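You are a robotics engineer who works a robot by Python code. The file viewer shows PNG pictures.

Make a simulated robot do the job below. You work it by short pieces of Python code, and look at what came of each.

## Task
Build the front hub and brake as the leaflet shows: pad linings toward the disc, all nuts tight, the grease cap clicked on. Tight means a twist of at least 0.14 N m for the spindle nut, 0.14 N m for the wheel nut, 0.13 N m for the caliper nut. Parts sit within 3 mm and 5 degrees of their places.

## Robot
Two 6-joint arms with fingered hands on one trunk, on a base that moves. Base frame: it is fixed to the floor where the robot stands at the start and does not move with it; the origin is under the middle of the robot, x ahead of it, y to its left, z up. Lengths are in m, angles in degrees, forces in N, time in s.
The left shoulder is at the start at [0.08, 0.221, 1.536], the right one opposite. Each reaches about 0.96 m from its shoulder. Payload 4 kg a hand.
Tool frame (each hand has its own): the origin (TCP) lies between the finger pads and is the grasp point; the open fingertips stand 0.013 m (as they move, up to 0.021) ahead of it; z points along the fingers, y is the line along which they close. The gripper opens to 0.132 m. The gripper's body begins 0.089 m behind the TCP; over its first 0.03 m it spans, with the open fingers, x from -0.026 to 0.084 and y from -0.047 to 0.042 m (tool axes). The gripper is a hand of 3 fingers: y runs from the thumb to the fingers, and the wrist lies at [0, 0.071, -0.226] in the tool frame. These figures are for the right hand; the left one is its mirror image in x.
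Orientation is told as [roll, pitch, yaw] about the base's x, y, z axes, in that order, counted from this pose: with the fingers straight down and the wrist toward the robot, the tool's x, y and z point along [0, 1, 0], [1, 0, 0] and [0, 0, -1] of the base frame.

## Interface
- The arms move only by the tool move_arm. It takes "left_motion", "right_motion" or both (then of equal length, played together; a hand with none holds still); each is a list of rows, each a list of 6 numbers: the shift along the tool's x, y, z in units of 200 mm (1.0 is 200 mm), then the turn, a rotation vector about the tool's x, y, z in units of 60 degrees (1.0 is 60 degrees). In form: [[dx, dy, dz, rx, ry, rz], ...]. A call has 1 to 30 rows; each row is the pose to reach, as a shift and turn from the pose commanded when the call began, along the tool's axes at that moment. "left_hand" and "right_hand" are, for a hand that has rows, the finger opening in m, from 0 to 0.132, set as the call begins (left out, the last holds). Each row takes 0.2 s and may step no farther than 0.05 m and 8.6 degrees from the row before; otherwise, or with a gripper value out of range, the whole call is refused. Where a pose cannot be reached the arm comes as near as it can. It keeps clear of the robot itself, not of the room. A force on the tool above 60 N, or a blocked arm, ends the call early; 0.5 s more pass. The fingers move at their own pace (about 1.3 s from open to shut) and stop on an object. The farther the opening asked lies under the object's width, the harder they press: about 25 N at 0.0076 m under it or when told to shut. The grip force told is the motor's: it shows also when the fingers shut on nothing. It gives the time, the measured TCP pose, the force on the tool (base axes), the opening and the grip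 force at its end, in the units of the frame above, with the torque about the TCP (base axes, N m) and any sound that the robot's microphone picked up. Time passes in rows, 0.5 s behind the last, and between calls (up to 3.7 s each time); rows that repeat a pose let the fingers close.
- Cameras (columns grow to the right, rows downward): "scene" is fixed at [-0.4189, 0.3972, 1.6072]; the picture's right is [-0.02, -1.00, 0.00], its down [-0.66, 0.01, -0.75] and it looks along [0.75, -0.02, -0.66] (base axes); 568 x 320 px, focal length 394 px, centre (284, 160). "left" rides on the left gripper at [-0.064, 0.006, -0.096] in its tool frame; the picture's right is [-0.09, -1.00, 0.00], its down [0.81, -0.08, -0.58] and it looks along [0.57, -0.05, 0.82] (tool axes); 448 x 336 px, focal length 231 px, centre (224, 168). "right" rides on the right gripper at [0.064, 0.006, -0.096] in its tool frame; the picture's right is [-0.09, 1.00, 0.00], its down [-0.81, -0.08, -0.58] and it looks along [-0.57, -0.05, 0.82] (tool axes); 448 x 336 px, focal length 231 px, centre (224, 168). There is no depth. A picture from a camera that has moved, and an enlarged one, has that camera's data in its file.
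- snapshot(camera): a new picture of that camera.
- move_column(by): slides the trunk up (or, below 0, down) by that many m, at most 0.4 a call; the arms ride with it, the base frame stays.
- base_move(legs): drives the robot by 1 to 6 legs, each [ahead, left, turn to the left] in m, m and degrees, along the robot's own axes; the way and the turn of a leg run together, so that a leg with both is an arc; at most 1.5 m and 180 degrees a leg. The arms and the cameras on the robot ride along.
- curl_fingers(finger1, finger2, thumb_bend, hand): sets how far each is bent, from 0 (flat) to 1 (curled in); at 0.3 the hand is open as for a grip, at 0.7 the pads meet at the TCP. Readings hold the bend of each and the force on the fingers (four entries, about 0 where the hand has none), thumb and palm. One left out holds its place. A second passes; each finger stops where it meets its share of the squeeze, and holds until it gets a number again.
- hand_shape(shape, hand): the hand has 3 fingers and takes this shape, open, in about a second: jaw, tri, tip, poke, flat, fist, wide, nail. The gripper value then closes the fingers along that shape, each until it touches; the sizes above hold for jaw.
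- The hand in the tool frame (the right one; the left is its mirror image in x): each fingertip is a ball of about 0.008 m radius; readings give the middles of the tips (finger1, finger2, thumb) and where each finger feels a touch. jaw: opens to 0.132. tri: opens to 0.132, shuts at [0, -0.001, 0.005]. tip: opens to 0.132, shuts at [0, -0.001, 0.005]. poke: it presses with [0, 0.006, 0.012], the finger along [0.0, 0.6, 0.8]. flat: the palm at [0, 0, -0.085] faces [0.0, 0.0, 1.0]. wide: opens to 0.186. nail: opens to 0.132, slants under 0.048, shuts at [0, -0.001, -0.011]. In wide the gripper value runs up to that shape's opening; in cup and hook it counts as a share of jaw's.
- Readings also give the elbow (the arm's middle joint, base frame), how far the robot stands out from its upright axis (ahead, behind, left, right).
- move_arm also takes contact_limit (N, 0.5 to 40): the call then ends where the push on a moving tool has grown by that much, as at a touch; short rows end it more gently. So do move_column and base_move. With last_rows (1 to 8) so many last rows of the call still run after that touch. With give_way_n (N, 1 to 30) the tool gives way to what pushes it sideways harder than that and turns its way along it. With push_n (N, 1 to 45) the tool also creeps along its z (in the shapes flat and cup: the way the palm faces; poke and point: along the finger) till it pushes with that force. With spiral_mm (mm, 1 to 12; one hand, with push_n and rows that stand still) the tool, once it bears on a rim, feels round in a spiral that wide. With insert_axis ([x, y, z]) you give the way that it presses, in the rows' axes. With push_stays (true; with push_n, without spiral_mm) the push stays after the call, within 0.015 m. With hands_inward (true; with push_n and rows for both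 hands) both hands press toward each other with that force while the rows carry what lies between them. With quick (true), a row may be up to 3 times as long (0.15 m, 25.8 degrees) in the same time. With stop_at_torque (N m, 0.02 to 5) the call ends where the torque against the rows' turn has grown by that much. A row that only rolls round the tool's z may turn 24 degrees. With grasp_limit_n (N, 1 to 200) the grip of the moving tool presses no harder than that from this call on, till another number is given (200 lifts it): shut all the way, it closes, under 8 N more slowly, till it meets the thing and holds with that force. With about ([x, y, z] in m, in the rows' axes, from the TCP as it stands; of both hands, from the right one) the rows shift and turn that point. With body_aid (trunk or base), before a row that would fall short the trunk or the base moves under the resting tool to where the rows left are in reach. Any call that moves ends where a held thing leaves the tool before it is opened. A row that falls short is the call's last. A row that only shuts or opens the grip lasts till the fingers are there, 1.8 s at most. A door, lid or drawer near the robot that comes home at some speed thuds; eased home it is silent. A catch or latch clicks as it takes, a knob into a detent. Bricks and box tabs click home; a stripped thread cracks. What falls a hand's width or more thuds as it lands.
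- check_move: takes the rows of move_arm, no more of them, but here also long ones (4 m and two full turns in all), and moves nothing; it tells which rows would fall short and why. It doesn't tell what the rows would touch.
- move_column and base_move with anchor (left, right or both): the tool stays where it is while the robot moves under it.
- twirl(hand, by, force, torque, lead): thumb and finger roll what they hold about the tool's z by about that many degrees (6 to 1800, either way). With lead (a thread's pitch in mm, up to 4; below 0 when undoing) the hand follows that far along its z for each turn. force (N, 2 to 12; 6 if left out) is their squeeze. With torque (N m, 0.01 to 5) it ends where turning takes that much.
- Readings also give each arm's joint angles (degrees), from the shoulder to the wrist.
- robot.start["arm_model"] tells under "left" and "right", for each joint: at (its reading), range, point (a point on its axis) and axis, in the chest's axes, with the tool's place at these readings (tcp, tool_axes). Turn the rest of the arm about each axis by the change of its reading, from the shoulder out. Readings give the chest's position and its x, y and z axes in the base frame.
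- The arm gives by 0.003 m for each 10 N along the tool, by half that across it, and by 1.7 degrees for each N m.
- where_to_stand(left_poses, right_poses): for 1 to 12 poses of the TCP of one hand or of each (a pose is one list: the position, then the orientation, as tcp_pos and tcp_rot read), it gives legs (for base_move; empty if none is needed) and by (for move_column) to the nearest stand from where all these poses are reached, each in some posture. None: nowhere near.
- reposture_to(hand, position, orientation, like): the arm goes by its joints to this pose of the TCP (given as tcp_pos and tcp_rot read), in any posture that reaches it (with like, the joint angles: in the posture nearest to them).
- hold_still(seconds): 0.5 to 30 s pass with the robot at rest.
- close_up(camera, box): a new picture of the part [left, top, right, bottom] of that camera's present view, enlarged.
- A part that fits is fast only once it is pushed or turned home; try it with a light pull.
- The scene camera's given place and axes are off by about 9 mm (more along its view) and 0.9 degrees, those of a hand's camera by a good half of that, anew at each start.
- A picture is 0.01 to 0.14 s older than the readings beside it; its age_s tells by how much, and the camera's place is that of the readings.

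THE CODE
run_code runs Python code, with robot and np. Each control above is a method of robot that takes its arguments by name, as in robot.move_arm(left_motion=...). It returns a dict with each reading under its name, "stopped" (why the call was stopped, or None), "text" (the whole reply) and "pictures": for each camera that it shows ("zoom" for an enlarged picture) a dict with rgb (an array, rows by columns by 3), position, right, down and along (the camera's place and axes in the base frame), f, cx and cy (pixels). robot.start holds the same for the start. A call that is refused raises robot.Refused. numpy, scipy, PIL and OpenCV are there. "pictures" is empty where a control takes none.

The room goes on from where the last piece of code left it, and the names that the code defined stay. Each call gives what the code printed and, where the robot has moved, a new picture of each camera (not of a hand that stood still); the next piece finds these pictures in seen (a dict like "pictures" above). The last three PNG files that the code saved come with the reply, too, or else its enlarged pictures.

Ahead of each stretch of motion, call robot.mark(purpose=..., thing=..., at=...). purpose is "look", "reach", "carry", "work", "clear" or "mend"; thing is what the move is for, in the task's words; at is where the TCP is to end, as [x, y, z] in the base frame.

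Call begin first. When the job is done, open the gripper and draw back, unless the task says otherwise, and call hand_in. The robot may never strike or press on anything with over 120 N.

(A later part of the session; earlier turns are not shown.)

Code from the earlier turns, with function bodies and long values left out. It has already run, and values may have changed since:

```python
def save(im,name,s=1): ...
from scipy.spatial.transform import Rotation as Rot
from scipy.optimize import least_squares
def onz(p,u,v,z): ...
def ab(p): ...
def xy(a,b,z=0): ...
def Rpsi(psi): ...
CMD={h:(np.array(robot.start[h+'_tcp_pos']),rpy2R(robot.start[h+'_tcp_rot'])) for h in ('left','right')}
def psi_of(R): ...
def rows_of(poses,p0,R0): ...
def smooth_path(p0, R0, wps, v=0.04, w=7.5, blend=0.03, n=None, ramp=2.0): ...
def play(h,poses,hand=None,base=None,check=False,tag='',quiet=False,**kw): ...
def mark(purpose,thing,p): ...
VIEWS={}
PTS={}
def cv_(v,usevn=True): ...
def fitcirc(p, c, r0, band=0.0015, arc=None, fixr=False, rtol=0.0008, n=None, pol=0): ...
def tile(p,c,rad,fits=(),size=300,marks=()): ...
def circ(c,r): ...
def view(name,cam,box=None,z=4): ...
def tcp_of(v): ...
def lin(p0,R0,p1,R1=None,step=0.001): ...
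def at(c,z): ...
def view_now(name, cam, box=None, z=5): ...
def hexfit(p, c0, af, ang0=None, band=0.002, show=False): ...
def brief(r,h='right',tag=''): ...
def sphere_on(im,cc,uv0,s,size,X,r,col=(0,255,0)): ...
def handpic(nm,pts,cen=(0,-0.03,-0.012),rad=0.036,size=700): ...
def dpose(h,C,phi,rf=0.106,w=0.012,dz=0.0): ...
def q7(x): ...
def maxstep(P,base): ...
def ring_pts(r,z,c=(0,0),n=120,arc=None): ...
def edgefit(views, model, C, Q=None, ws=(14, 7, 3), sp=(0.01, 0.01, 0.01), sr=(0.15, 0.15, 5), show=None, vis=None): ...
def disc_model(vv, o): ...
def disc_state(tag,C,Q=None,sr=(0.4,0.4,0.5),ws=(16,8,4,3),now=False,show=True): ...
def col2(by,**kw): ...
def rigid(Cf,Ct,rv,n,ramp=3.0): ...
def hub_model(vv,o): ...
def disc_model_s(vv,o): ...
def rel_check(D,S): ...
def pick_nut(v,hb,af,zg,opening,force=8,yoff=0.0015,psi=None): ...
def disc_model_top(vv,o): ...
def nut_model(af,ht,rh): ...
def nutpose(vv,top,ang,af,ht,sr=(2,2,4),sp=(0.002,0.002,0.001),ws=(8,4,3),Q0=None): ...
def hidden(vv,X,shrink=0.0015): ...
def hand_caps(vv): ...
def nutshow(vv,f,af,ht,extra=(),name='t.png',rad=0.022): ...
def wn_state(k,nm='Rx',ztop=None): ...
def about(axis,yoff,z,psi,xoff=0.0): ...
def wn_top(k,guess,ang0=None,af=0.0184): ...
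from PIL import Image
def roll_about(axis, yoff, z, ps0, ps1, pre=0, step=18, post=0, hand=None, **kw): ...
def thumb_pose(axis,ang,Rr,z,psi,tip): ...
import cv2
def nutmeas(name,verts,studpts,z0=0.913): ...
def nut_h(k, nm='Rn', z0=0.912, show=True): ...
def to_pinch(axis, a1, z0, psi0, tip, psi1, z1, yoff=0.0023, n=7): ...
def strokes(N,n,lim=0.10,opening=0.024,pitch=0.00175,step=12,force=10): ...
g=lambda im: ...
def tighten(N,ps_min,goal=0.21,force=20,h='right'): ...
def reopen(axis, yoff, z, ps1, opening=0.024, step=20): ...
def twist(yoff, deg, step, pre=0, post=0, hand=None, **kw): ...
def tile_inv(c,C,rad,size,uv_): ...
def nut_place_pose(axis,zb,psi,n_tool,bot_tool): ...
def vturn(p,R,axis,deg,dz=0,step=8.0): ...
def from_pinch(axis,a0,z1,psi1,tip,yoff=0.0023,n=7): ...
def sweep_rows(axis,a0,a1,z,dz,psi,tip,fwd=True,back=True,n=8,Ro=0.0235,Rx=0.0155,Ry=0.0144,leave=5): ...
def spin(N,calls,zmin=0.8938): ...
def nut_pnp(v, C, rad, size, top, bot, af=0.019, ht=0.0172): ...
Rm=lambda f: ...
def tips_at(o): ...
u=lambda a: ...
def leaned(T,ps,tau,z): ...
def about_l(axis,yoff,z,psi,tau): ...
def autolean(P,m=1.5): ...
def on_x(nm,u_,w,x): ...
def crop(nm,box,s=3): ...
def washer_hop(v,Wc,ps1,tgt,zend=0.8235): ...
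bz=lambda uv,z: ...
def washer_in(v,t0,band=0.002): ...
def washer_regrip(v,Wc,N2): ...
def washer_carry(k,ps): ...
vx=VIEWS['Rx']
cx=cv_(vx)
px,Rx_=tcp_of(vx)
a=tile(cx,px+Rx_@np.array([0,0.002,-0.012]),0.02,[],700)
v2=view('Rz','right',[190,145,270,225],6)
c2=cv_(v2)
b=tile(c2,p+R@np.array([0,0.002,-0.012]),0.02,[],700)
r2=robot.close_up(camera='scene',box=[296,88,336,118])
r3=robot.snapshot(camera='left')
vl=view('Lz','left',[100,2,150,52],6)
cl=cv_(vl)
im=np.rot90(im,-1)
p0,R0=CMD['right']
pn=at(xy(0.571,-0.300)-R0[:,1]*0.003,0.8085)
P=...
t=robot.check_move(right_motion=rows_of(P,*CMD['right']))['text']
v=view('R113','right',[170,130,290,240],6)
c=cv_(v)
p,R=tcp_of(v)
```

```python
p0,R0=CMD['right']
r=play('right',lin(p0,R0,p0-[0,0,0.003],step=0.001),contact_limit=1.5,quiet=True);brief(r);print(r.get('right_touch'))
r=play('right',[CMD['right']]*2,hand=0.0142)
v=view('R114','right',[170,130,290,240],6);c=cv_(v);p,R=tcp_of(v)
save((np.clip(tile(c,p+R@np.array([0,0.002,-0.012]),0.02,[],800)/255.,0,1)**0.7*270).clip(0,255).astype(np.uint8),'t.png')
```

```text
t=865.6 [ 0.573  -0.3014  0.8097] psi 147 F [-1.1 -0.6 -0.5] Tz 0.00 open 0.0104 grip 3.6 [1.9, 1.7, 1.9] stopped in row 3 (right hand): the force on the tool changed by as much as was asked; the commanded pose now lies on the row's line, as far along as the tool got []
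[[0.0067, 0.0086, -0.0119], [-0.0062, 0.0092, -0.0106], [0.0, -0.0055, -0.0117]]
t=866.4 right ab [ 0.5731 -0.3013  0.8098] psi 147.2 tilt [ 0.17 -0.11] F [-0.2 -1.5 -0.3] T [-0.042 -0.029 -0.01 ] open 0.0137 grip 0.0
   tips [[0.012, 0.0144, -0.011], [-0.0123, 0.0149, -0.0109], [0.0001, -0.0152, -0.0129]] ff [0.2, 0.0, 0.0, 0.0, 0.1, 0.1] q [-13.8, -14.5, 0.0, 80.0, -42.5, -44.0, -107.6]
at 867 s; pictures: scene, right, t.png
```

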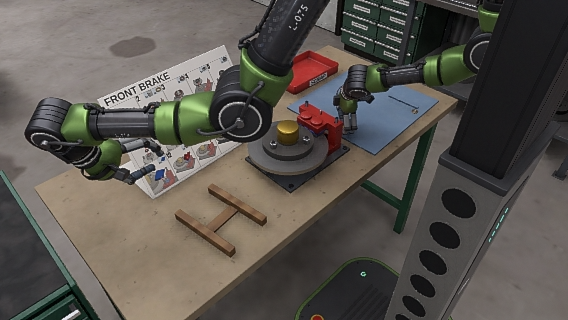

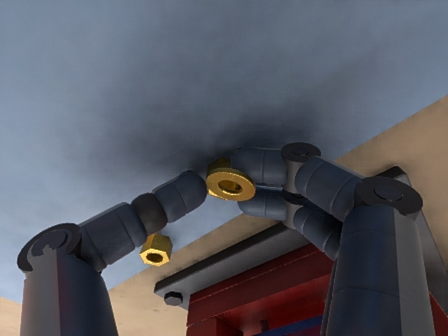

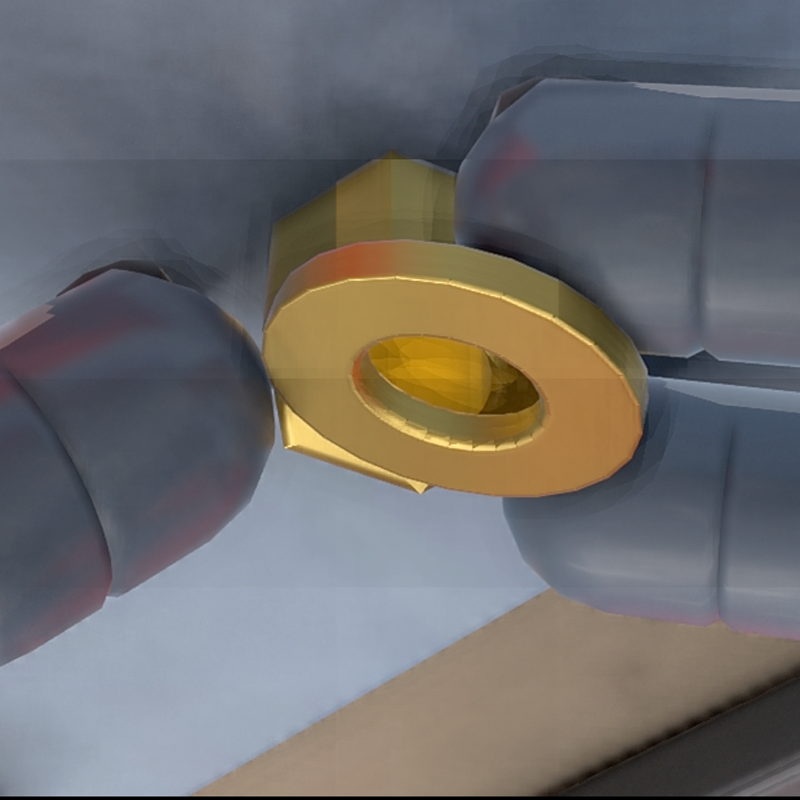

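```python
p0,R0=CMD['right'];Rt=Rot.from_rotvec(-np.radians(3)*Rpsi(147)[:,0]).as_matrix()@Rpsi(147);print('y axis rises',Rt[2,1].round(3))
if Rt[2,1]<0: Rt=Rot.from_rotvec(np.radians(3)*Rpsi(147)[:,0]).as_matrix()@Rpsi(147)
p1=at(p0+Rt[:,1]*0.0015,0.8082)
r=play('right',[(p0,R0)]+smooth_path(p0,R0,[(p1,Rt)],n=2,ramp=0.8),hand=0.023)
v=view('R115','right',[170,130,290,240],6);c=cv_(v);p,R=tcp_of(v)
Wc,ff=washer_in(v,(0,0.003,-0.0135),band=0.003);print(ab(Wc),ab(p))
save((np.clip(tile(c,p+R@np.array([0,0.002,-0.012]),0.02,ff,800)/255.,0,1)**0.7*270).clip(0,255).astype(np.uint8),'t.png')
```

```text
y axis rises 0.052
t=867.9 right ab [ 0.5709 -0.3017  0.8081] psi 147.2 tilt [-2.57  1.54] F [-0.5  0.1 -0.1] T [-0.042 -0.001  0.   ] open 0.0224 grip 0.2
   tips [[0.0116, 0.0191, -0.0106], [-0.0127, 0.0204, -0.0101], [0.0005, -0.0203, -0.011]] ff [0.1, 0.0, 0.0, 0.1, 0.7, 0.1] q [-11.8, -13.6, 0.0, 79.7, -37.3, -44.4, -113.2]
   >> right_touch: [-, -, [-0.0008, -0.0188, -0.0015]]
washer in tool [-1.78  4.19 -9.27] r 10.82 5.59 0.66
[ 0.5696 -0.2981  0.8172] [ 0.5717 -0.3016  0.8077]
at 868 s; pictures: scene, right, t.png
```

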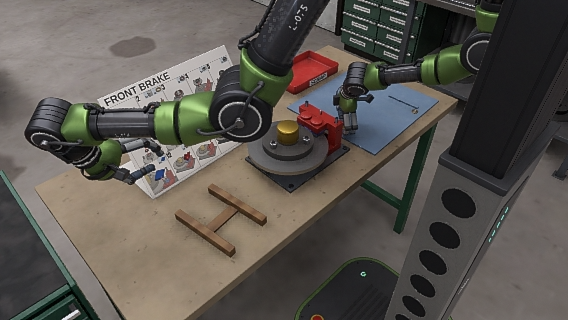

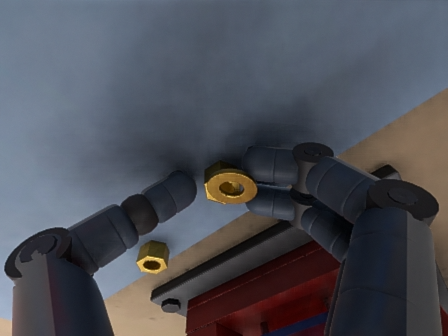

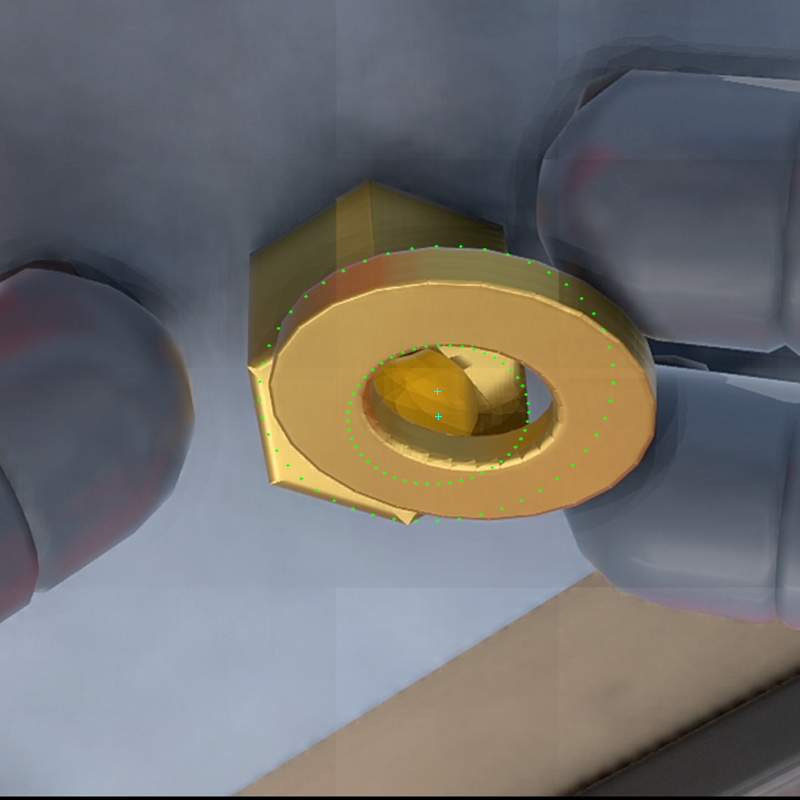

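```python
def circ_pose(v,C,rad,size,pts,r0=0.01135,x0=None):
    c=cv_(v);p,R=tcp_of(v);U=tile_inv(c,C,rad,size,pts);o=np.array(c['position']);D=np.array([onz(c,a,b,o[2]-0.1)-o for a,b in U])
    def geo(x):
        Cc=p+R@(x[:3]*0.001);n=R@np.array([np.tan(np.radians(x[3])),np.tan(np.radians(x[4])),-1.]);return Cc,n/np.linalg.norm(n)
    def f(x):
        Cc,n=geo(x);X=o+D*(((Cc-o)@n)/(D@n))[:,None];return (np.linalg.norm(X-Cc,axis=1)-r0)*1000
    s=least_squares(f,x0 if x0 is not None else [0,4,-16,0,-15]);Cc,n=geo(s.x);print('centre in tool',s.x[:3].round(1),'lean',s.x[3:].round(1),'world',ab(Cc),'world lean',np.degrees(ab(n)[:2]).round(1),'rms',np.sqrt(np.mean(s.fun**2)).round(3));return Cc,n
C0=p+R@np.array([0,0.002,-0.012])
Wc,wn=circ_pose(v,C0,0.02,800,[(270,385),(300,325),(360,293),(445,282),(530,297),(600,335),(648,395),(655,430),(630,478),(570,510),(490,520),(400,505),(320,465),(282,420)])
tt,nn=nut_pnp(v,C0,0.02,800,{3:(408,525),4:(272,484),5:(248,366)},{0:(370,180),5:(250,254),1:(503,228)},af=0.0169,ht=0.0124)
N2=p+R@tt;print(ab(N2))
```

```text
centre in tool [  2.9   5.9 -16.8] lean [-11.6 -10.1] world [ 0.566  -0.3013  0.8249] world lean [17.   2.7] rms 0.075
top in tool [ -1.8   1.4 -11. ] bottom [-2.1  0.8  1.3] lean in tool (x,y) deg [1.3 2.7] rms 0.92
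[ 0.5721 -0.2996  0.8188]
at 868 s; pictures: none, as the robot has not moved
```

```python
p0,R0=CMD['right'];p1=p0+Rpsi(147)@np.array([0.0026,0.003,-0.0003])
r=play('right',[(p0,R0)]+smooth_path(p0,R0,[(p1,R0)],n=2,ramp=0.8),hand=0.027)
v=view('R116','right',[170,130,290,240],6);c=cv_(v);p,R=tcp_of(v);C0=p+R@np.array([0,0.002,-0.012])
fw=fitcirc(c,at(C0,0.8222),0.01135,band=0.004,arc='far');fh=fitcirc(c,fw['c'],0.0058,band=0.001,arc='near');print(ab(fw['c']),fw['r'],fw['frac'],ab(fh['c']),fh['r'],(R.T@(fw['c']-p)*1000).round(1),ab(p))
save((np.clip(tile(c,C0,0.02,[fw,fh],800)/255.,0,1)**0.7*270).clip(0,255).astype(np.uint8),'t.png')
```

```text
t=869.3 right ab [ 0.5672 -0.3013  0.8088] psi 147.2 tilt [-2.57  1.54] F [ 0.6 -0.1  2. ] T [-0.056 -0.016 -0.03 ] open 0.0271 grip 0.0
   tips [[0.0122, 0.0211, -0.0113], [-0.0116, 0.0209, -0.01], [0.0002, -0.0234, -0.0111]] ff [0.0, 0.1, 0.0, 0.0, 1.5, 0.0] q [-11.9, -14.2, 0.0, 80.2, -37.4, -44.4, -113.0]
   >> right_touch: [-, -, [-0.0004, -0.0228, -0.0012]]
[ 0.5656 -0.3002  0.8222] 0.011310489757367384 0.9777777777777777 [ 0.5657 -0.3002  0.8222] 0.005820301208792135 [  0.4   3.4 -13. ] [ 0.5681 -0.3013  0.809 ]
at 869 s; pictures: scene, right, t.png
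```

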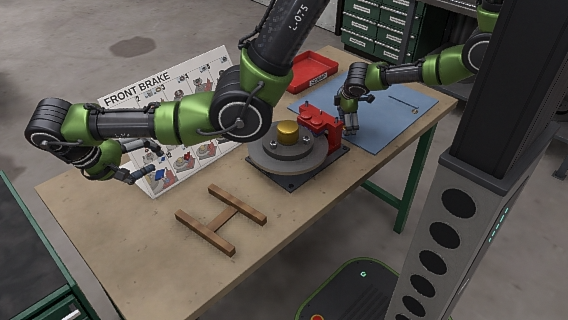

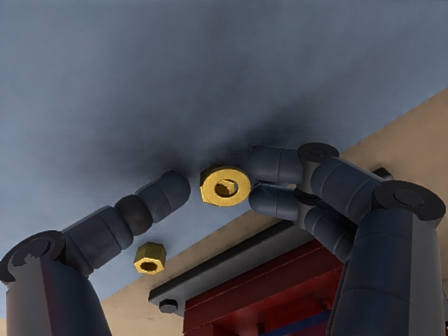

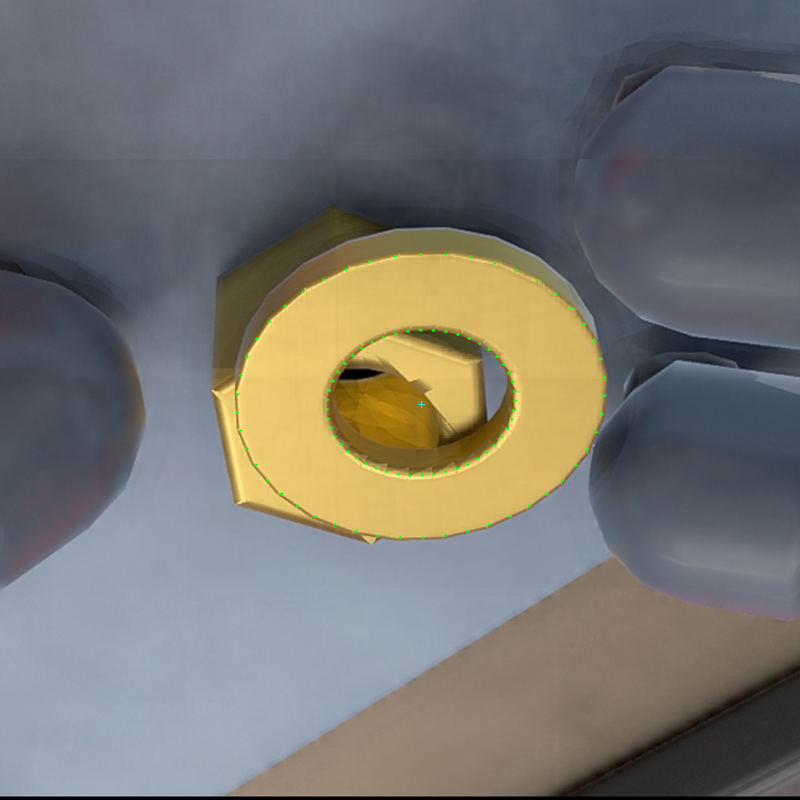

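```python
p0,R0=CMD['right'];p1=p0+R0[:,1]*0.0007+[0,0,0.0004]
mark('mend','gold washer: take its rim with the pads',p1)
r=play('right',[(p1,R0)]*3,hand=0.0132)
v=view('R117','right',[170,130,290,240],6);c=cv_(v);p,R=tcp_of(v);C0=p+R@np.array([0,0.002,-0.012])
save((np.clip(tile(c,C0,0.02,[],800)/255.,0,1)**0.7*270).clip(0,255).astype(np.uint8),'t.png')
```

```text
t=870.7 right ab [ 0.5667 -0.3012  0.8083] psi 147.2 tilt [-2.66  1.59] F [ 0.2 -0.1 -0.6] T [-0.015  0.028 -0.02 ] open 0.015 grip 3.4
   tips [[0.0116, 0.0142, -0.0126], [-0.0118, 0.0142, -0.0105], [-0.0002, -0.015, -0.0125]] ff [0.0, 1.3, 0.0, 0.0, 1.3, 0.0] q [-12.0, -14.2, 0.0, 80.1, -37.3, -44.4, -113.0]
   >> right_touch: [-, [-0.0098, 0.008, -0.011], [-0.0003, -0.0075, -0.0131]]
at 871 s; pictures: scene, right, t.png
```

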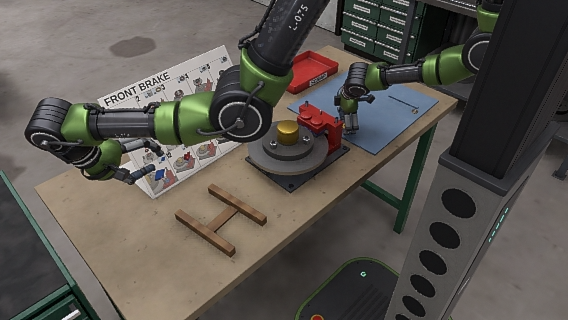

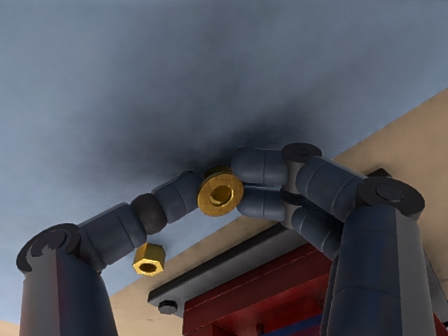

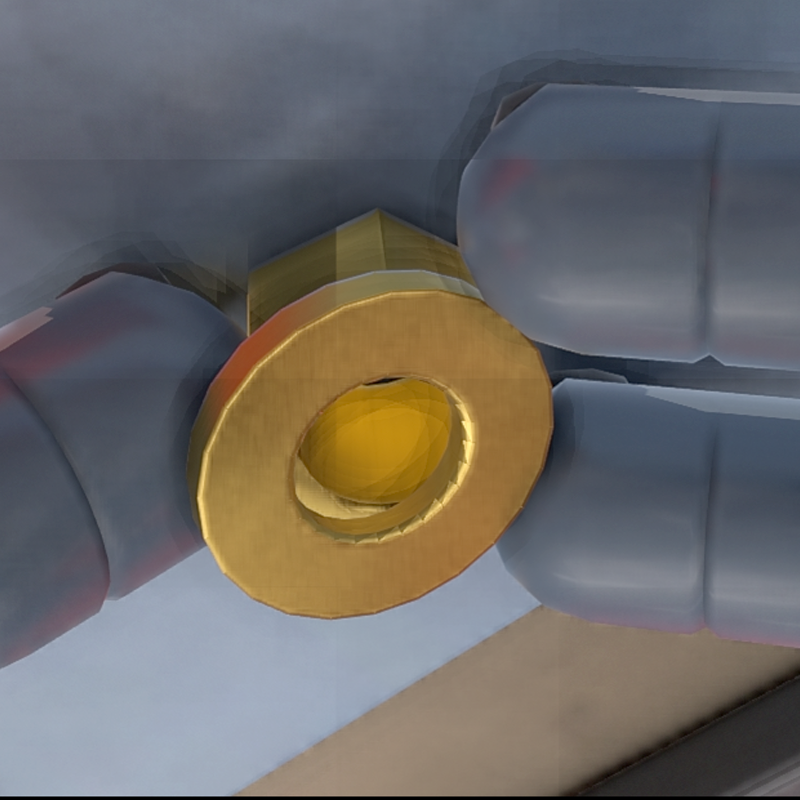

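```python
p0,R0=CMD['right'];Rg=Rpsi(147);p1=at(p0-Rg[:,1]*0.002-Rg[:,0]*0.001,0.8198)
mark('mend','gold washer: take it in the nails',p1)
r=play('right',[(p0,R0),(p0-Rg[:,1]*0.001,R0)]+smooth_path(p0-Rg[:,1]*0.001,R0,[(p1,Rg)],n=3,ramp=1),hand=0.032)
v=view('R118','right',[170,120,290,230],6);c=cv_(v);p,R=tcp_of(v);C0=p+R@np.array([0,0,-0.003])
fw=fitcirc(c,at(C0,0.8235),0.0112,band=0.005,arc='far');fh=fitcirc(c,fw['c'],0.0058,band=0.001,arc='near');print(ab(fw['c']),fw['r'],fw['frac'],ab(fh['c']),fh['r'],(R.T@(fw['c']-p)*1000).round(1),ab(p))
save((np.clip(tile(c,C0,0.02,[fw,fh],800)/255.,0,1)**0.7*270).clip(0,255).astype(np.uint8),'t.png')
```

```text
t=873.2 right ab [ 0.5693 -0.3023  0.8179] psi 147.1 tilt [-0.31  0.08] F [ 0.3 -0.8 -0.2] T [ 0.043 -0.013  0.03 ] open 0.0318 grip 0.1
   tips [[0.0115, 0.023, -0.0118], [-0.0123, 0.0243, -0.0104], [0.0004, -0.025, -0.0123]] ff [0.1, 0.0, 0.0, 0.0, 0.0, 0.0] q [-13.8, -15.6, 0.0, 82.8, -41.0, -45.3, -109.4]
[ 0.5657 -0.3025  0.8235] 0.011060943963542402 1.0 [ 0.5658 -0.3024  0.8235] 0.005665036130822361 [ 2.6  2.8 -5.2] [ 0.5694 -0.3019  0.8183]
at 873 s; pictures: scene, right, t.png
```

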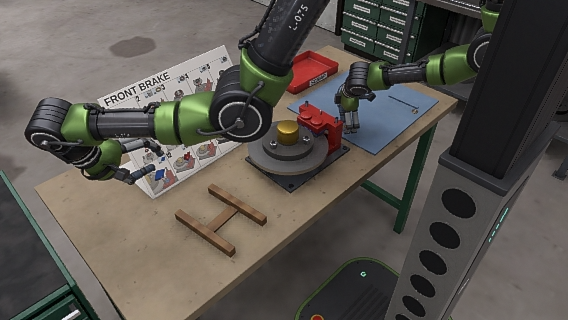

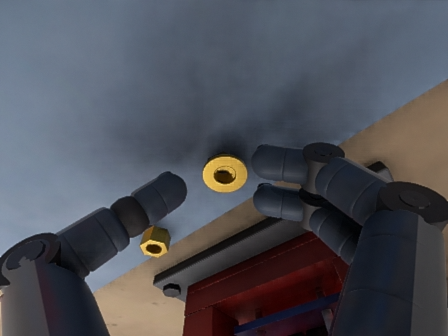

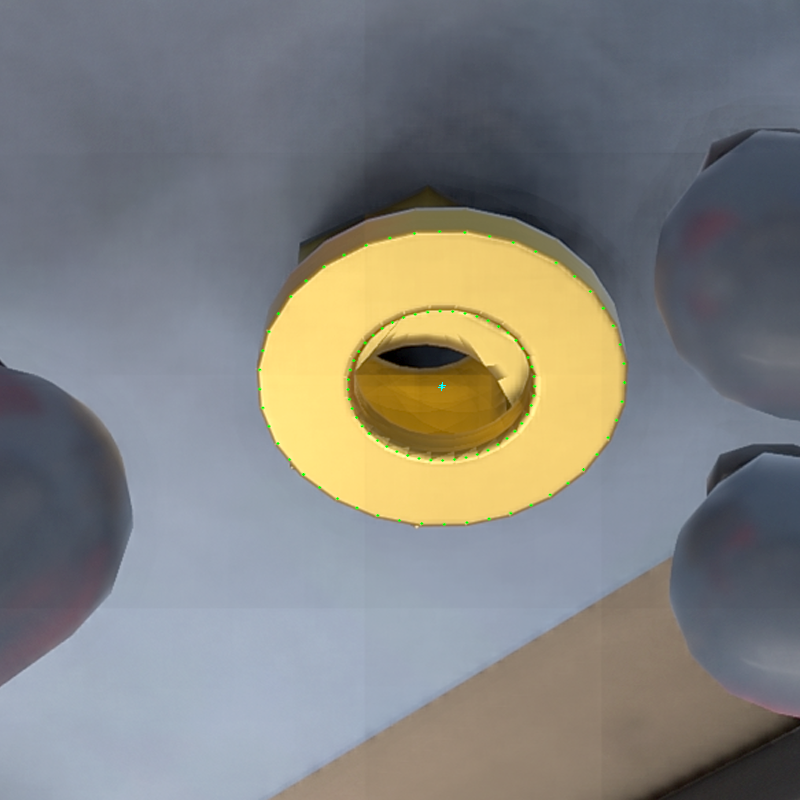

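```python
def wtool(v,t0,band=0.002):
    c=cv_(v);p,R=tcp_of(v);g=fitcirc(c,p+R@np.array(t0),0.01135,band=band,arc='far',rtol=0.0008);g=fitcirc(c,g['c'],g['r'],band=0.0004,arc=[(psi_of(R)-90,100),(psi_of(R)+90,20)],rtol=0.0003)
    o=np.array(c['position']);X=o+(g['c']-o)*0.01135/g['r'];t_=R.T@(X-p);print('washer in tool',(t_*1000).round(2),round(g['frac'],2),round(g['rms'],2));return t_,g
t_,g=wtool(v,(0.001,0.0027,-0.0028))
p0,R0=CMD['right'];p1=p0+R0@np.array([t_[0],t_[1]+0.001,0.0006])
r=play('right',smooth_path(p0,R0,[(p1,R0)],n=2,ramp=0.8),hand=0.024,quiet=True);brief(r)
v=view('R119','right',[170,120,290,230],6);t_,g=wtool(v,(0,-0.001,-0.0028));c=cv_(v);p,R=tcp_of(v)
save((np.clip(tile(c,p+R@np.array([0,0,-0.003]),0.02,[g],700)/255.,0,1)**0.7*270).clip(0,255).astype(np.uint8),'t.png')
```

```text
washer in tool [ 0.63  2.68 -2.7 ] 1.0 0.43
 t=874.1 [ 0.5652 -0.2983  0.8169] psi 147 F [-0.8 -0.2  0.2] Tz 0.01 open 0.0249 grip 0.0 [0.0, 0.0, 0.0]  []
washer in tool [ 0.58 -1.06 -3.6 ] 0.99 0.51
at 874 s; pictures: scene, right, t.png
```

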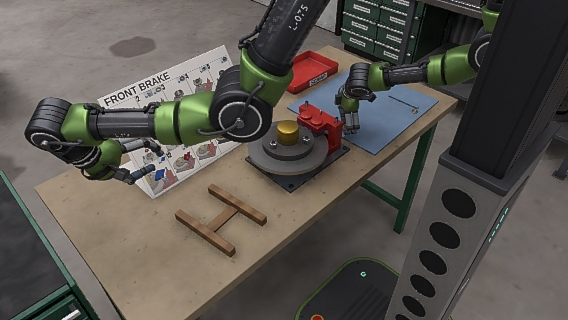

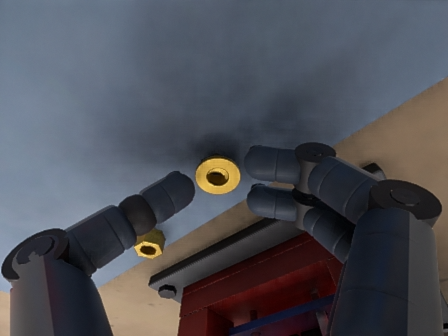

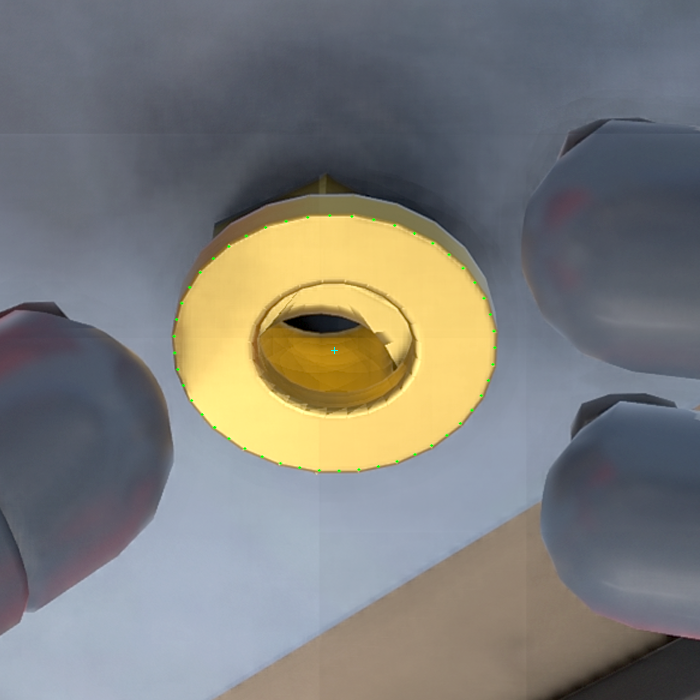

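```python
p0,R0=CMD['right'];p1=p0+[0,0,0.0008]
r=play('right',[(p1,R0)]*3,hand=0.0,grasp_limit_n=5)
ok=r.get('right_touch') is not None and all(t_ is not None for t_ in r['right_touch']) and r['right_opening']>0.007
if ok:
    mark('carry','first gold washer',at(PTS['stud1'],0.912))
    r=play('right',[(p1+[0,0,dz],R0) for dz in (0.004,0.011,0.016)])
v=view('R120','right',[170,110,290,230],6);t_,g=wtool(v,(0,-0.001,-0.0028));c=cv_(v);p,R=tcp_of(v)
save((np.clip(tile(c,p+R@np.array([0,0,-0.003]),0.022,[g],800)/255.,0,1)**0.7*270).clip(0,255).astype(np.uint8),'t.png')
```

```text
t=875.9 right ab [ 0.5658 -0.3017  0.8189] psi 147.2 tilt [-0.22  0.02] F [-0.4  0.8  2.4] T [ 0.022 -0.021  0.   ] open 0.0097 grip 5.2
   tips [[0.0119, 0.0134, -0.0101], [-0.0113, 0.0128, -0.0104], [0.0001, -0.0138, -0.0116]] ff [3.5, 2.6, 0.0, 0.0, 6.3, 0.0] q [-14.4, -16.1, 0.0, 83.2, -41.3, -45.7, -108.9]
   >> right_touch: [[0.0066, 0.009, -0.0023], [-0.0072, 0.0082, -0.0027], [0.0012, -0.0105, -0.003]]
t=877.0 right ab [ 0.5652 -0.3003  0.8342] psi 147.2 tilt [-0.22  0.02] F [ 0.2  1.1 -0.7] T [ 0.021 -0.007  0.02 ] open 0.0095 grip 4.7
   tips [[0.0119, 0.0134, -0.0101], [-0.0113, 0.0128, -0.0104], [0.0001, -0.0138, -0.0116]] ff [3.3, 2.5, 0.0, 0.0, 5.8, 0.0] q [-14.4, -17.3, 0.0, 87.1, -39.6, -47.7, -111.3]
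   >> right_touch: [[0.0067, 0.009, -0.0031], [-0.0066, 0.0085, -0.0026], [0.0018, -0.0121, -0.0019]]
washer in tool [ 1.62 -0.42 -3.84] 0.74 0.68
at 877 s; pictures: scene, right, t.png
```

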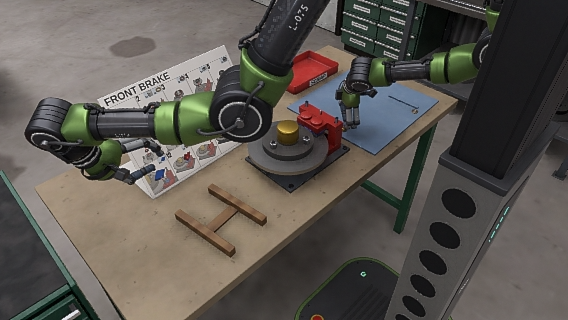

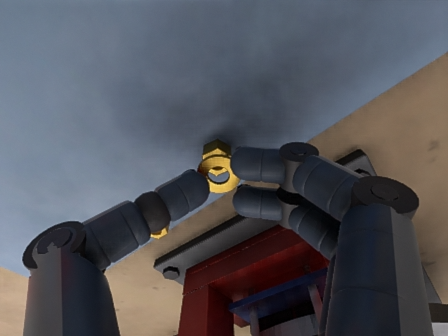

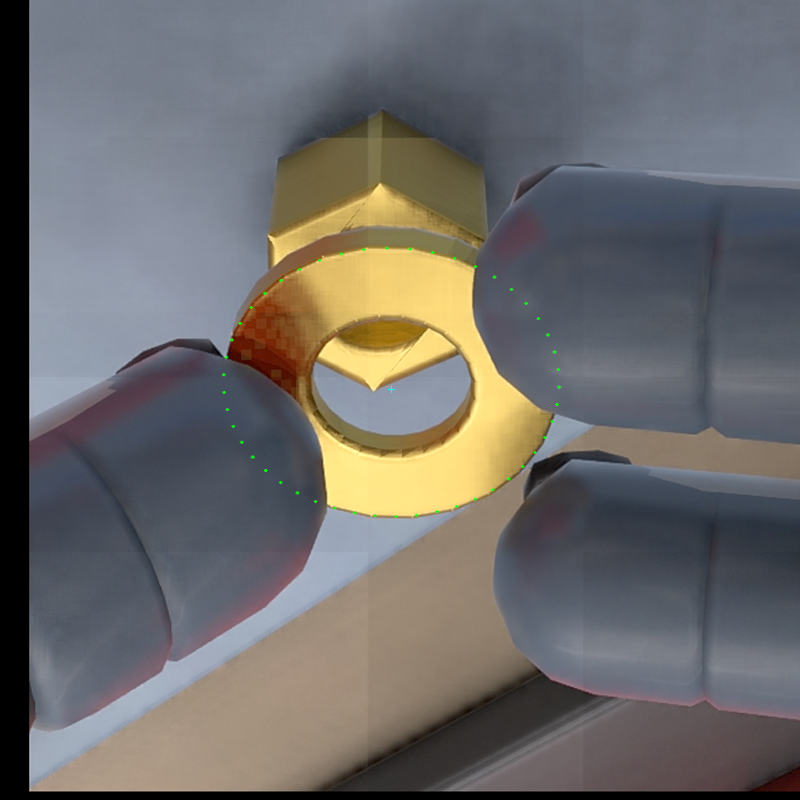

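```python
tw=np.array([0.0003,-0.0007,-0.003]);p0,R0=CMD['right'];R1=Rpsi(147);p1=at(PTS['stud1']-R1@np.array([tw[0],tw[1],0]),0.9335)
P=smooth_path(p0,R0,[(at(p0,0.905),R0),(at(p0*0.6+p1*0.4,0.943),R1),(at(p1,0.945),R1),(p1,R1)],v=0.033,w=7,blend=0.014,ramp=2.2)
print(len(P),[ab(q[0]).round(3).tolist() for q in P])
r=play('right',P)
v=view('R121','right');c=cv_(v);p,R=tcp_of(v);t_,g=wtool(v,tw)
save((np.clip(tile(c,at(PTS['stud1'],0.925),0.022,[g,circ(at(PTS['stud1'],0.9275),0.004),circ(at(PTS['stud1'],0.909),0.005)],900)/255.,0,1)**0.65*280).clip(0,255).astype(np.uint8),'t.png')
vl=view('Lz','left',[100,2,150,52],6);im=np.rot90(cv2.resize(cv_(vl)['rgb'],(700,700),interpolation=cv2.INTER_CUBIC),-1)
save((np.clip(im/255.,0,1)**0.65*280).clip(0,255).astype(np.uint8),'l.png')
```

```text
10 [[0.566, -0.3, 0.843], [0.566, -0.3, 0.862], [0.566, -0.3, 0.891], [0.574, -0.291, 0.914], [0.59, -0.273, 0.931], [0.608, -0.255, 0.943], [0.627, -0.234, 0.944], [0.647, -0.213, 0.945], [0.657, -0.202, 0.94], [0.657, -0.202, 0.934]]
t=879.4 right ab [ 0.6557 -0.2026  0.9324] psi 147.2 tilt [-0.31  0.08] F [-0.1 -0.7 -0.5] T [-0.     0.014 -0.02 ] open 0.0094 grip 4.7
   tips [[0.0119, 0.0134, -0.0101], [-0.0125, 0.0126, -0.0099], [0.0001, -0.0138, -0.0116]] ff [3.5, 1.9, 0.1, 0.1, 4.9, 0.0] q [-26.2, -4.0, 0.0, 92.3, -36.0, -69.4, -113.7]
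   >> right_touch: [[0.0069, 0.0079, -0.0033], [-0.0069, 0.0078, -0.0027], [0.0017, -0.0118, -0.0024]]
washer in tool [ 1.47 -0.44 -3.55] 0.78 0.63
at 879 s; pictures: scene, right, t.png, l.png
```

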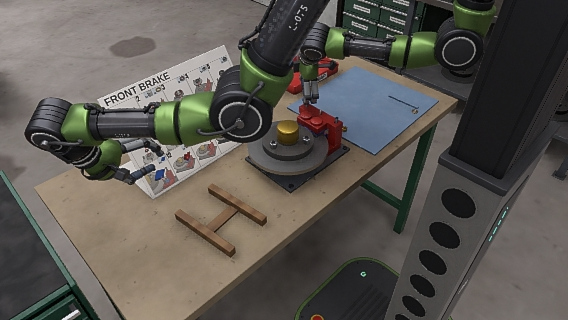

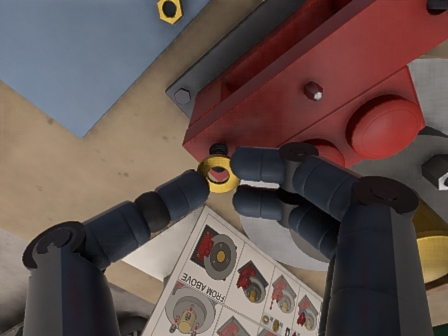

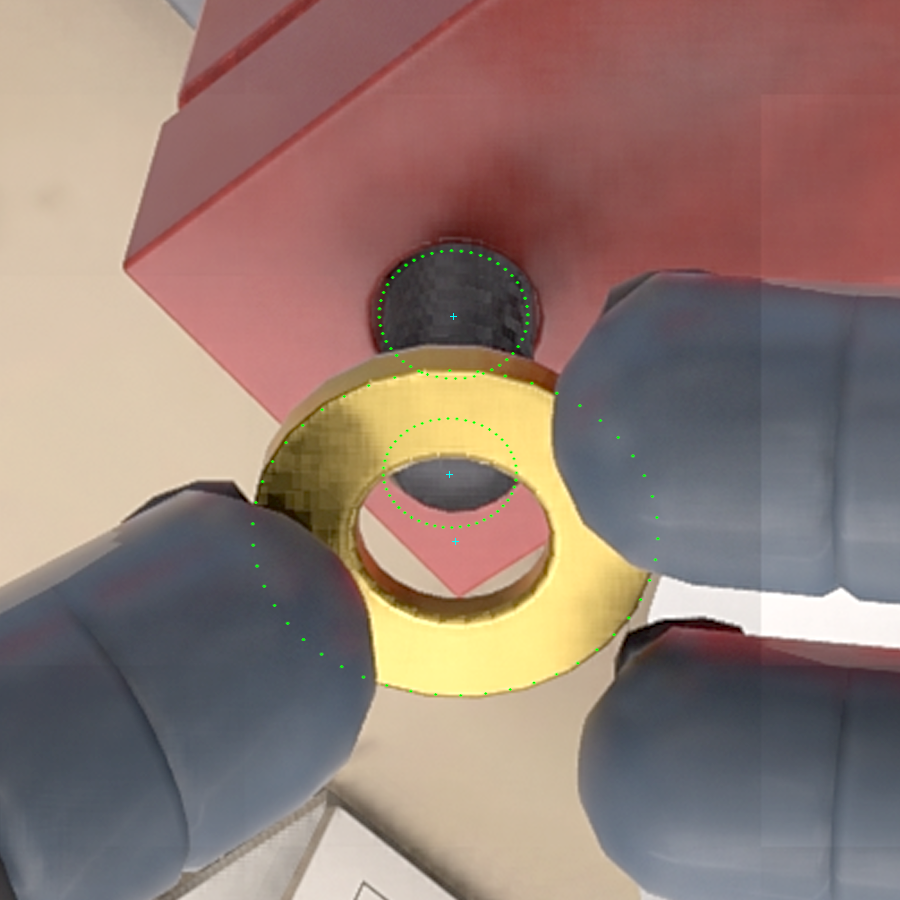

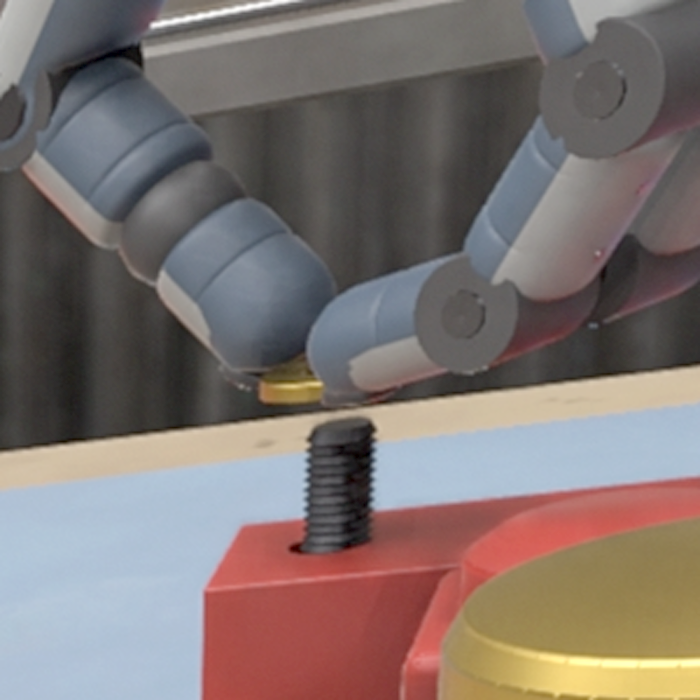

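```python
C0=at(PTS['stud1'],0.925)
def fit_pts(c,C0,rad,size,pts,z,r0):
    X=np.array([ab(onz(c,*q,z))[:2] for q in tile_inv(c,C0,rad,size,pts)]);o=least_squares(lambda x:(np.linalg.norm(X-x,axis=1)-r0)*1000,ab(C0)[:2],x_scale=1e-3);return xy(*o.x,z)
for z in (0.926,0.927,0.928): print(z,ab(fit_pts(c,C0,0.022,900,[(393,478),(420,503),(455,512),(490,503),(518,484)],z,0.0042)))
hb_=fitcirc(c,at(PTS['stud1'],0.9085),0.0058,band=0.002,arc='near');print('bridge hole',ab(hb_['c']),hb_['r'])
for dz in (-0.0025,-0.0036,-0.0045):
    o=np.array(c['position']);X=o+(g['c']-o)*((p[2]-dz-o[2])/(g['c'][2]-o[2]));print(dz,'washer',ab(X),(R.T@(X-p)*1000).round(1))
print(ab(p),ab(CMD['right'][0]))
f2=fitcirc(c,at(PTS['stud2'],0.9085),0.0058,band=0.003,arc='near');print(f2 and ab(f2['c']))
hg=hexfit(c,PTS['gn1'],0.0169,28.6,band=0.002);print('gn1',ab(hg['c']-PTS['gn1']),hg['af'])
```

```text
0.926 [ 0.6569 -0.2024  0.926 ]
0.927 [ 0.6564 -0.203   0.927 ]
0.928 [ 0.6559 -0.2036  0.928 ]
bridge hole [ 0.6577 -0.2018  0.9085] 0.0060186738843087725
-0.0025 washer [ 0.6564 -0.2029  0.9355] [ 0.7 -0.5 -2.5]
-0.0036 washer [ 0.6559 -0.2036  0.9366] [ 1.5 -0.4 -3.6]
-0.0045 washer [ 0.6555 -0.2041  0.9375] [ 2.2 -0.4 -4.5]
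[ 0.6563 -0.2021  0.933 ] [ 0.6569 -0.2018  0.9335]
[ 0.5348 -0.2015  0.9085]
gn1 [-0.0002  0.0006  0.    ] 0.016248835340791974
at 879 s; pictures: none, as the robot has not moved
```

```python
p0,R0=CMD['right'];a1=p0+xy(0,0.0003,-0.003);a2=a1-[0,0,0.006];a3=at(a1,0.9135)
r=play('right',lin(p0,R0,a1,step=0.003)+lin(a1,R0,a2,step=0.002)+lin(a2,R0,a3,step=0.004),contact_limit=2.5)
v=view_now('R122','right',[170,110,290,230],6);c=cv_(v);p,R=tcp_of(v)
save((np.clip(tile(c,p+R@tw,0.022,[],700)/255.,0,1)**0.65*280).clip(0,255).astype(np.uint8),'t.png')
vl=view('Lz','left',[100,2,150,52],6);im=np.rot90(cv2.resize(cv_(vl)['rgb'],(700,700),interpolation=cv2.INTER_CUBIC),-1)
save((np.clip(im/255.,0,1)**0.65*280).clip(0,255).astype(np.uint8),'l.png')
```

```text
t=881.4 right ab [ 0.6576 -0.2014  0.9137] psi 147.1 tilt [-0.31  0.08] F [ 0.6 -0.3  0. ] T [-0.007  0.007 -0.04 ] open 0.0093 grip 5.1
   tips [[0.0119, 0.0134, -0.0101], [-0.0125, 0.0126, -0.0099], [0.0001, -0.0138, -0.0116]] ff [3.3, 2.0, 0.0, 0.1, 4.8, 0.1] q [-26.2, -3.4, 0.0, 88.5, -36.8, -66.8, -111.6]
   >> right_touch: [[0.0072, 0.0078, -0.0032], [-0.0069, 0.0085, -0.0026], [0.0019, -0.0112, -0.0023]]
at 881 s; pictures: scene, right, t.png, l.png
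```

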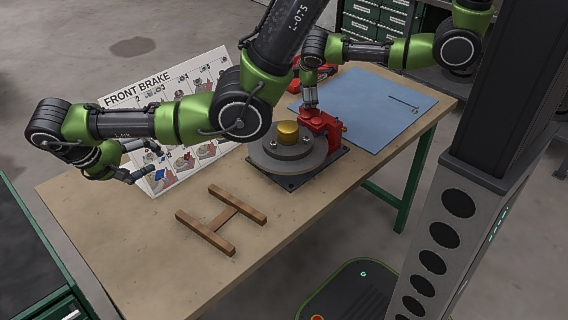

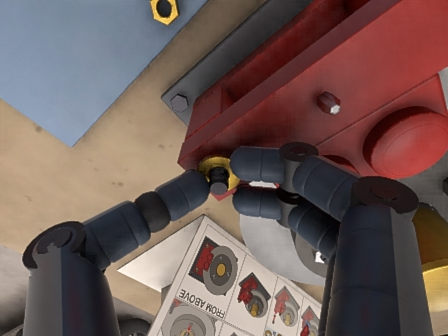

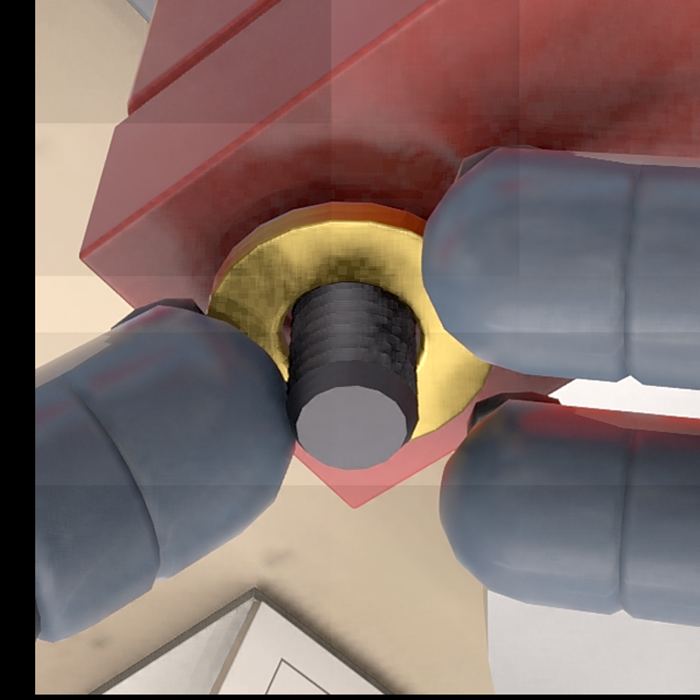

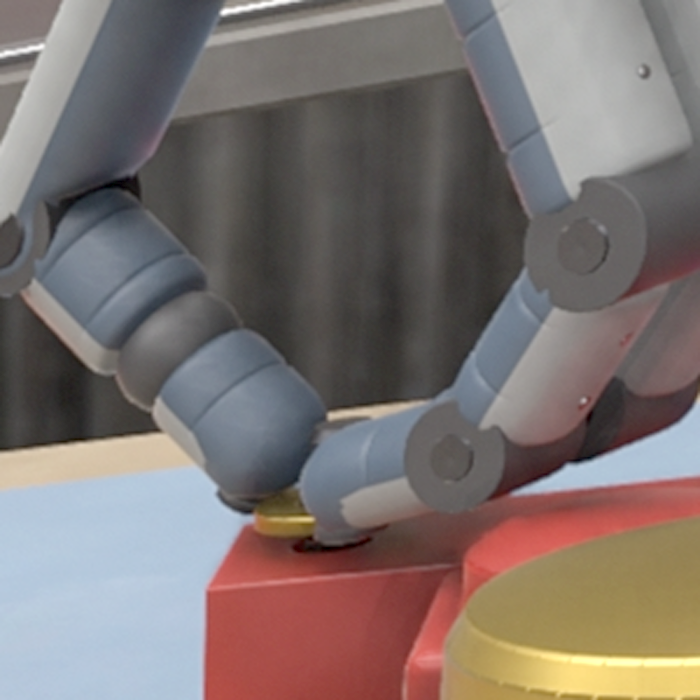

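```python
p0,R0=CMD['right'];G2=xy(0.463,-0.5615,0.8101);Rw=Rpsi(55)
hv=(at(G2+Rw[:,1]*0.001,0.830),Rw)
P=[(p0,R0)]+smooth_path(p0,R0,[(at(p0,0.942),Rpsi(146)),(xy(0.63,-0.27,0.942),Rpsi(130)),(at(hv[0],0.862),Rpsi(57)),hv],v=0.038,w=7.5,blend=0.016,ramp=2.8)
t=robot.check_move(right_motion=rows_of(P,*CMD['right']))['text'];print(len(P),maxstep(P,CMD['right']),t[:60]);assert 'every row' in t
print([ab(q[0]).round(3).tolist() for q in P])
mark('reach','second gold washer',at(G2,0.807))
r=play('right',P,hand=0.025)
v=view('R123','right',[140,100,320,260],6);c=cv_(v);p,R=tcp_of(v)
fw=fitcirc(c,G2,0.0114,band=0.005,arc='far');fh=fitcirc(c,fw['c'],0.0057,band=0.001,arc='near');print(ab(fw['c']),fw['r'],ab(fh['c']),fh['r'],(R.T@(fw['c']-p)*1000).round(1))
save(tile(c,fw['c'],0.03,[fw,fh],700),'t.png')
r2=robot.close_up(camera='scene',box=[296,98,356,153]);Image.fromarray(r2['pictures']['zoom']['rgb']).resize((1136,640),Image.LANCZOS).save('s.png')
```

```text
18 [0.0335 7.1085] every row is in reach
right fingertips at the last pose, as 
[[0.657, -0.202, 0.914], [0.657, -0.202, 0.92], [0.656, -0.204, 0.936], [0.647, -0.226, 0.942], [0.635, -0.257, 0.942], [0.621, -0.286, 0.938], [0.605, -0.314, 0.93], [0.589, -0.342, 0.922], [0.572, -0.371, 0.914], [0.556, -0.399, 0.906], [0.54, -0.427, 0.899], [0.524, -0.456, 0.891], [0.508, -0.484, 0.883], [0.491, -0.512, 0.875], [0.475, -0.541, 0.868], [0.464, -0.559, 0.854], [0.464, -0.561, 0.836], [0.464, -0.561, 0.83]]
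t=887.1 right ab [ 0.4641 -0.5614  0.8279] psi 54.9 tilt [-0.11  0.2 ] F [-0.4  0.1  0.5] T [-0.022  0.021  0.   ] open 0.0251 grip 0.1
   tips [[0.011, 0.0204, -0.0109], [-0.0124, 0.0194, -0.0112], [0.0, -0.0209, -0.0113]] ff [0.0, 0.0, 0.1, 0.0, 0.1, 0.0] q [39.5, -8.6, 0.0, 78.5, -42.1, -72.1, -80.2]
[ 0.4627 -0.5618  0.8101] 0.011381760143585547 [ 0.4624 -0.5614  0.8101] 0.00536284511852491 [ 0.7 -1.2 18.4]
at 887 s; pictures: scene, right, t.png, s.png
```

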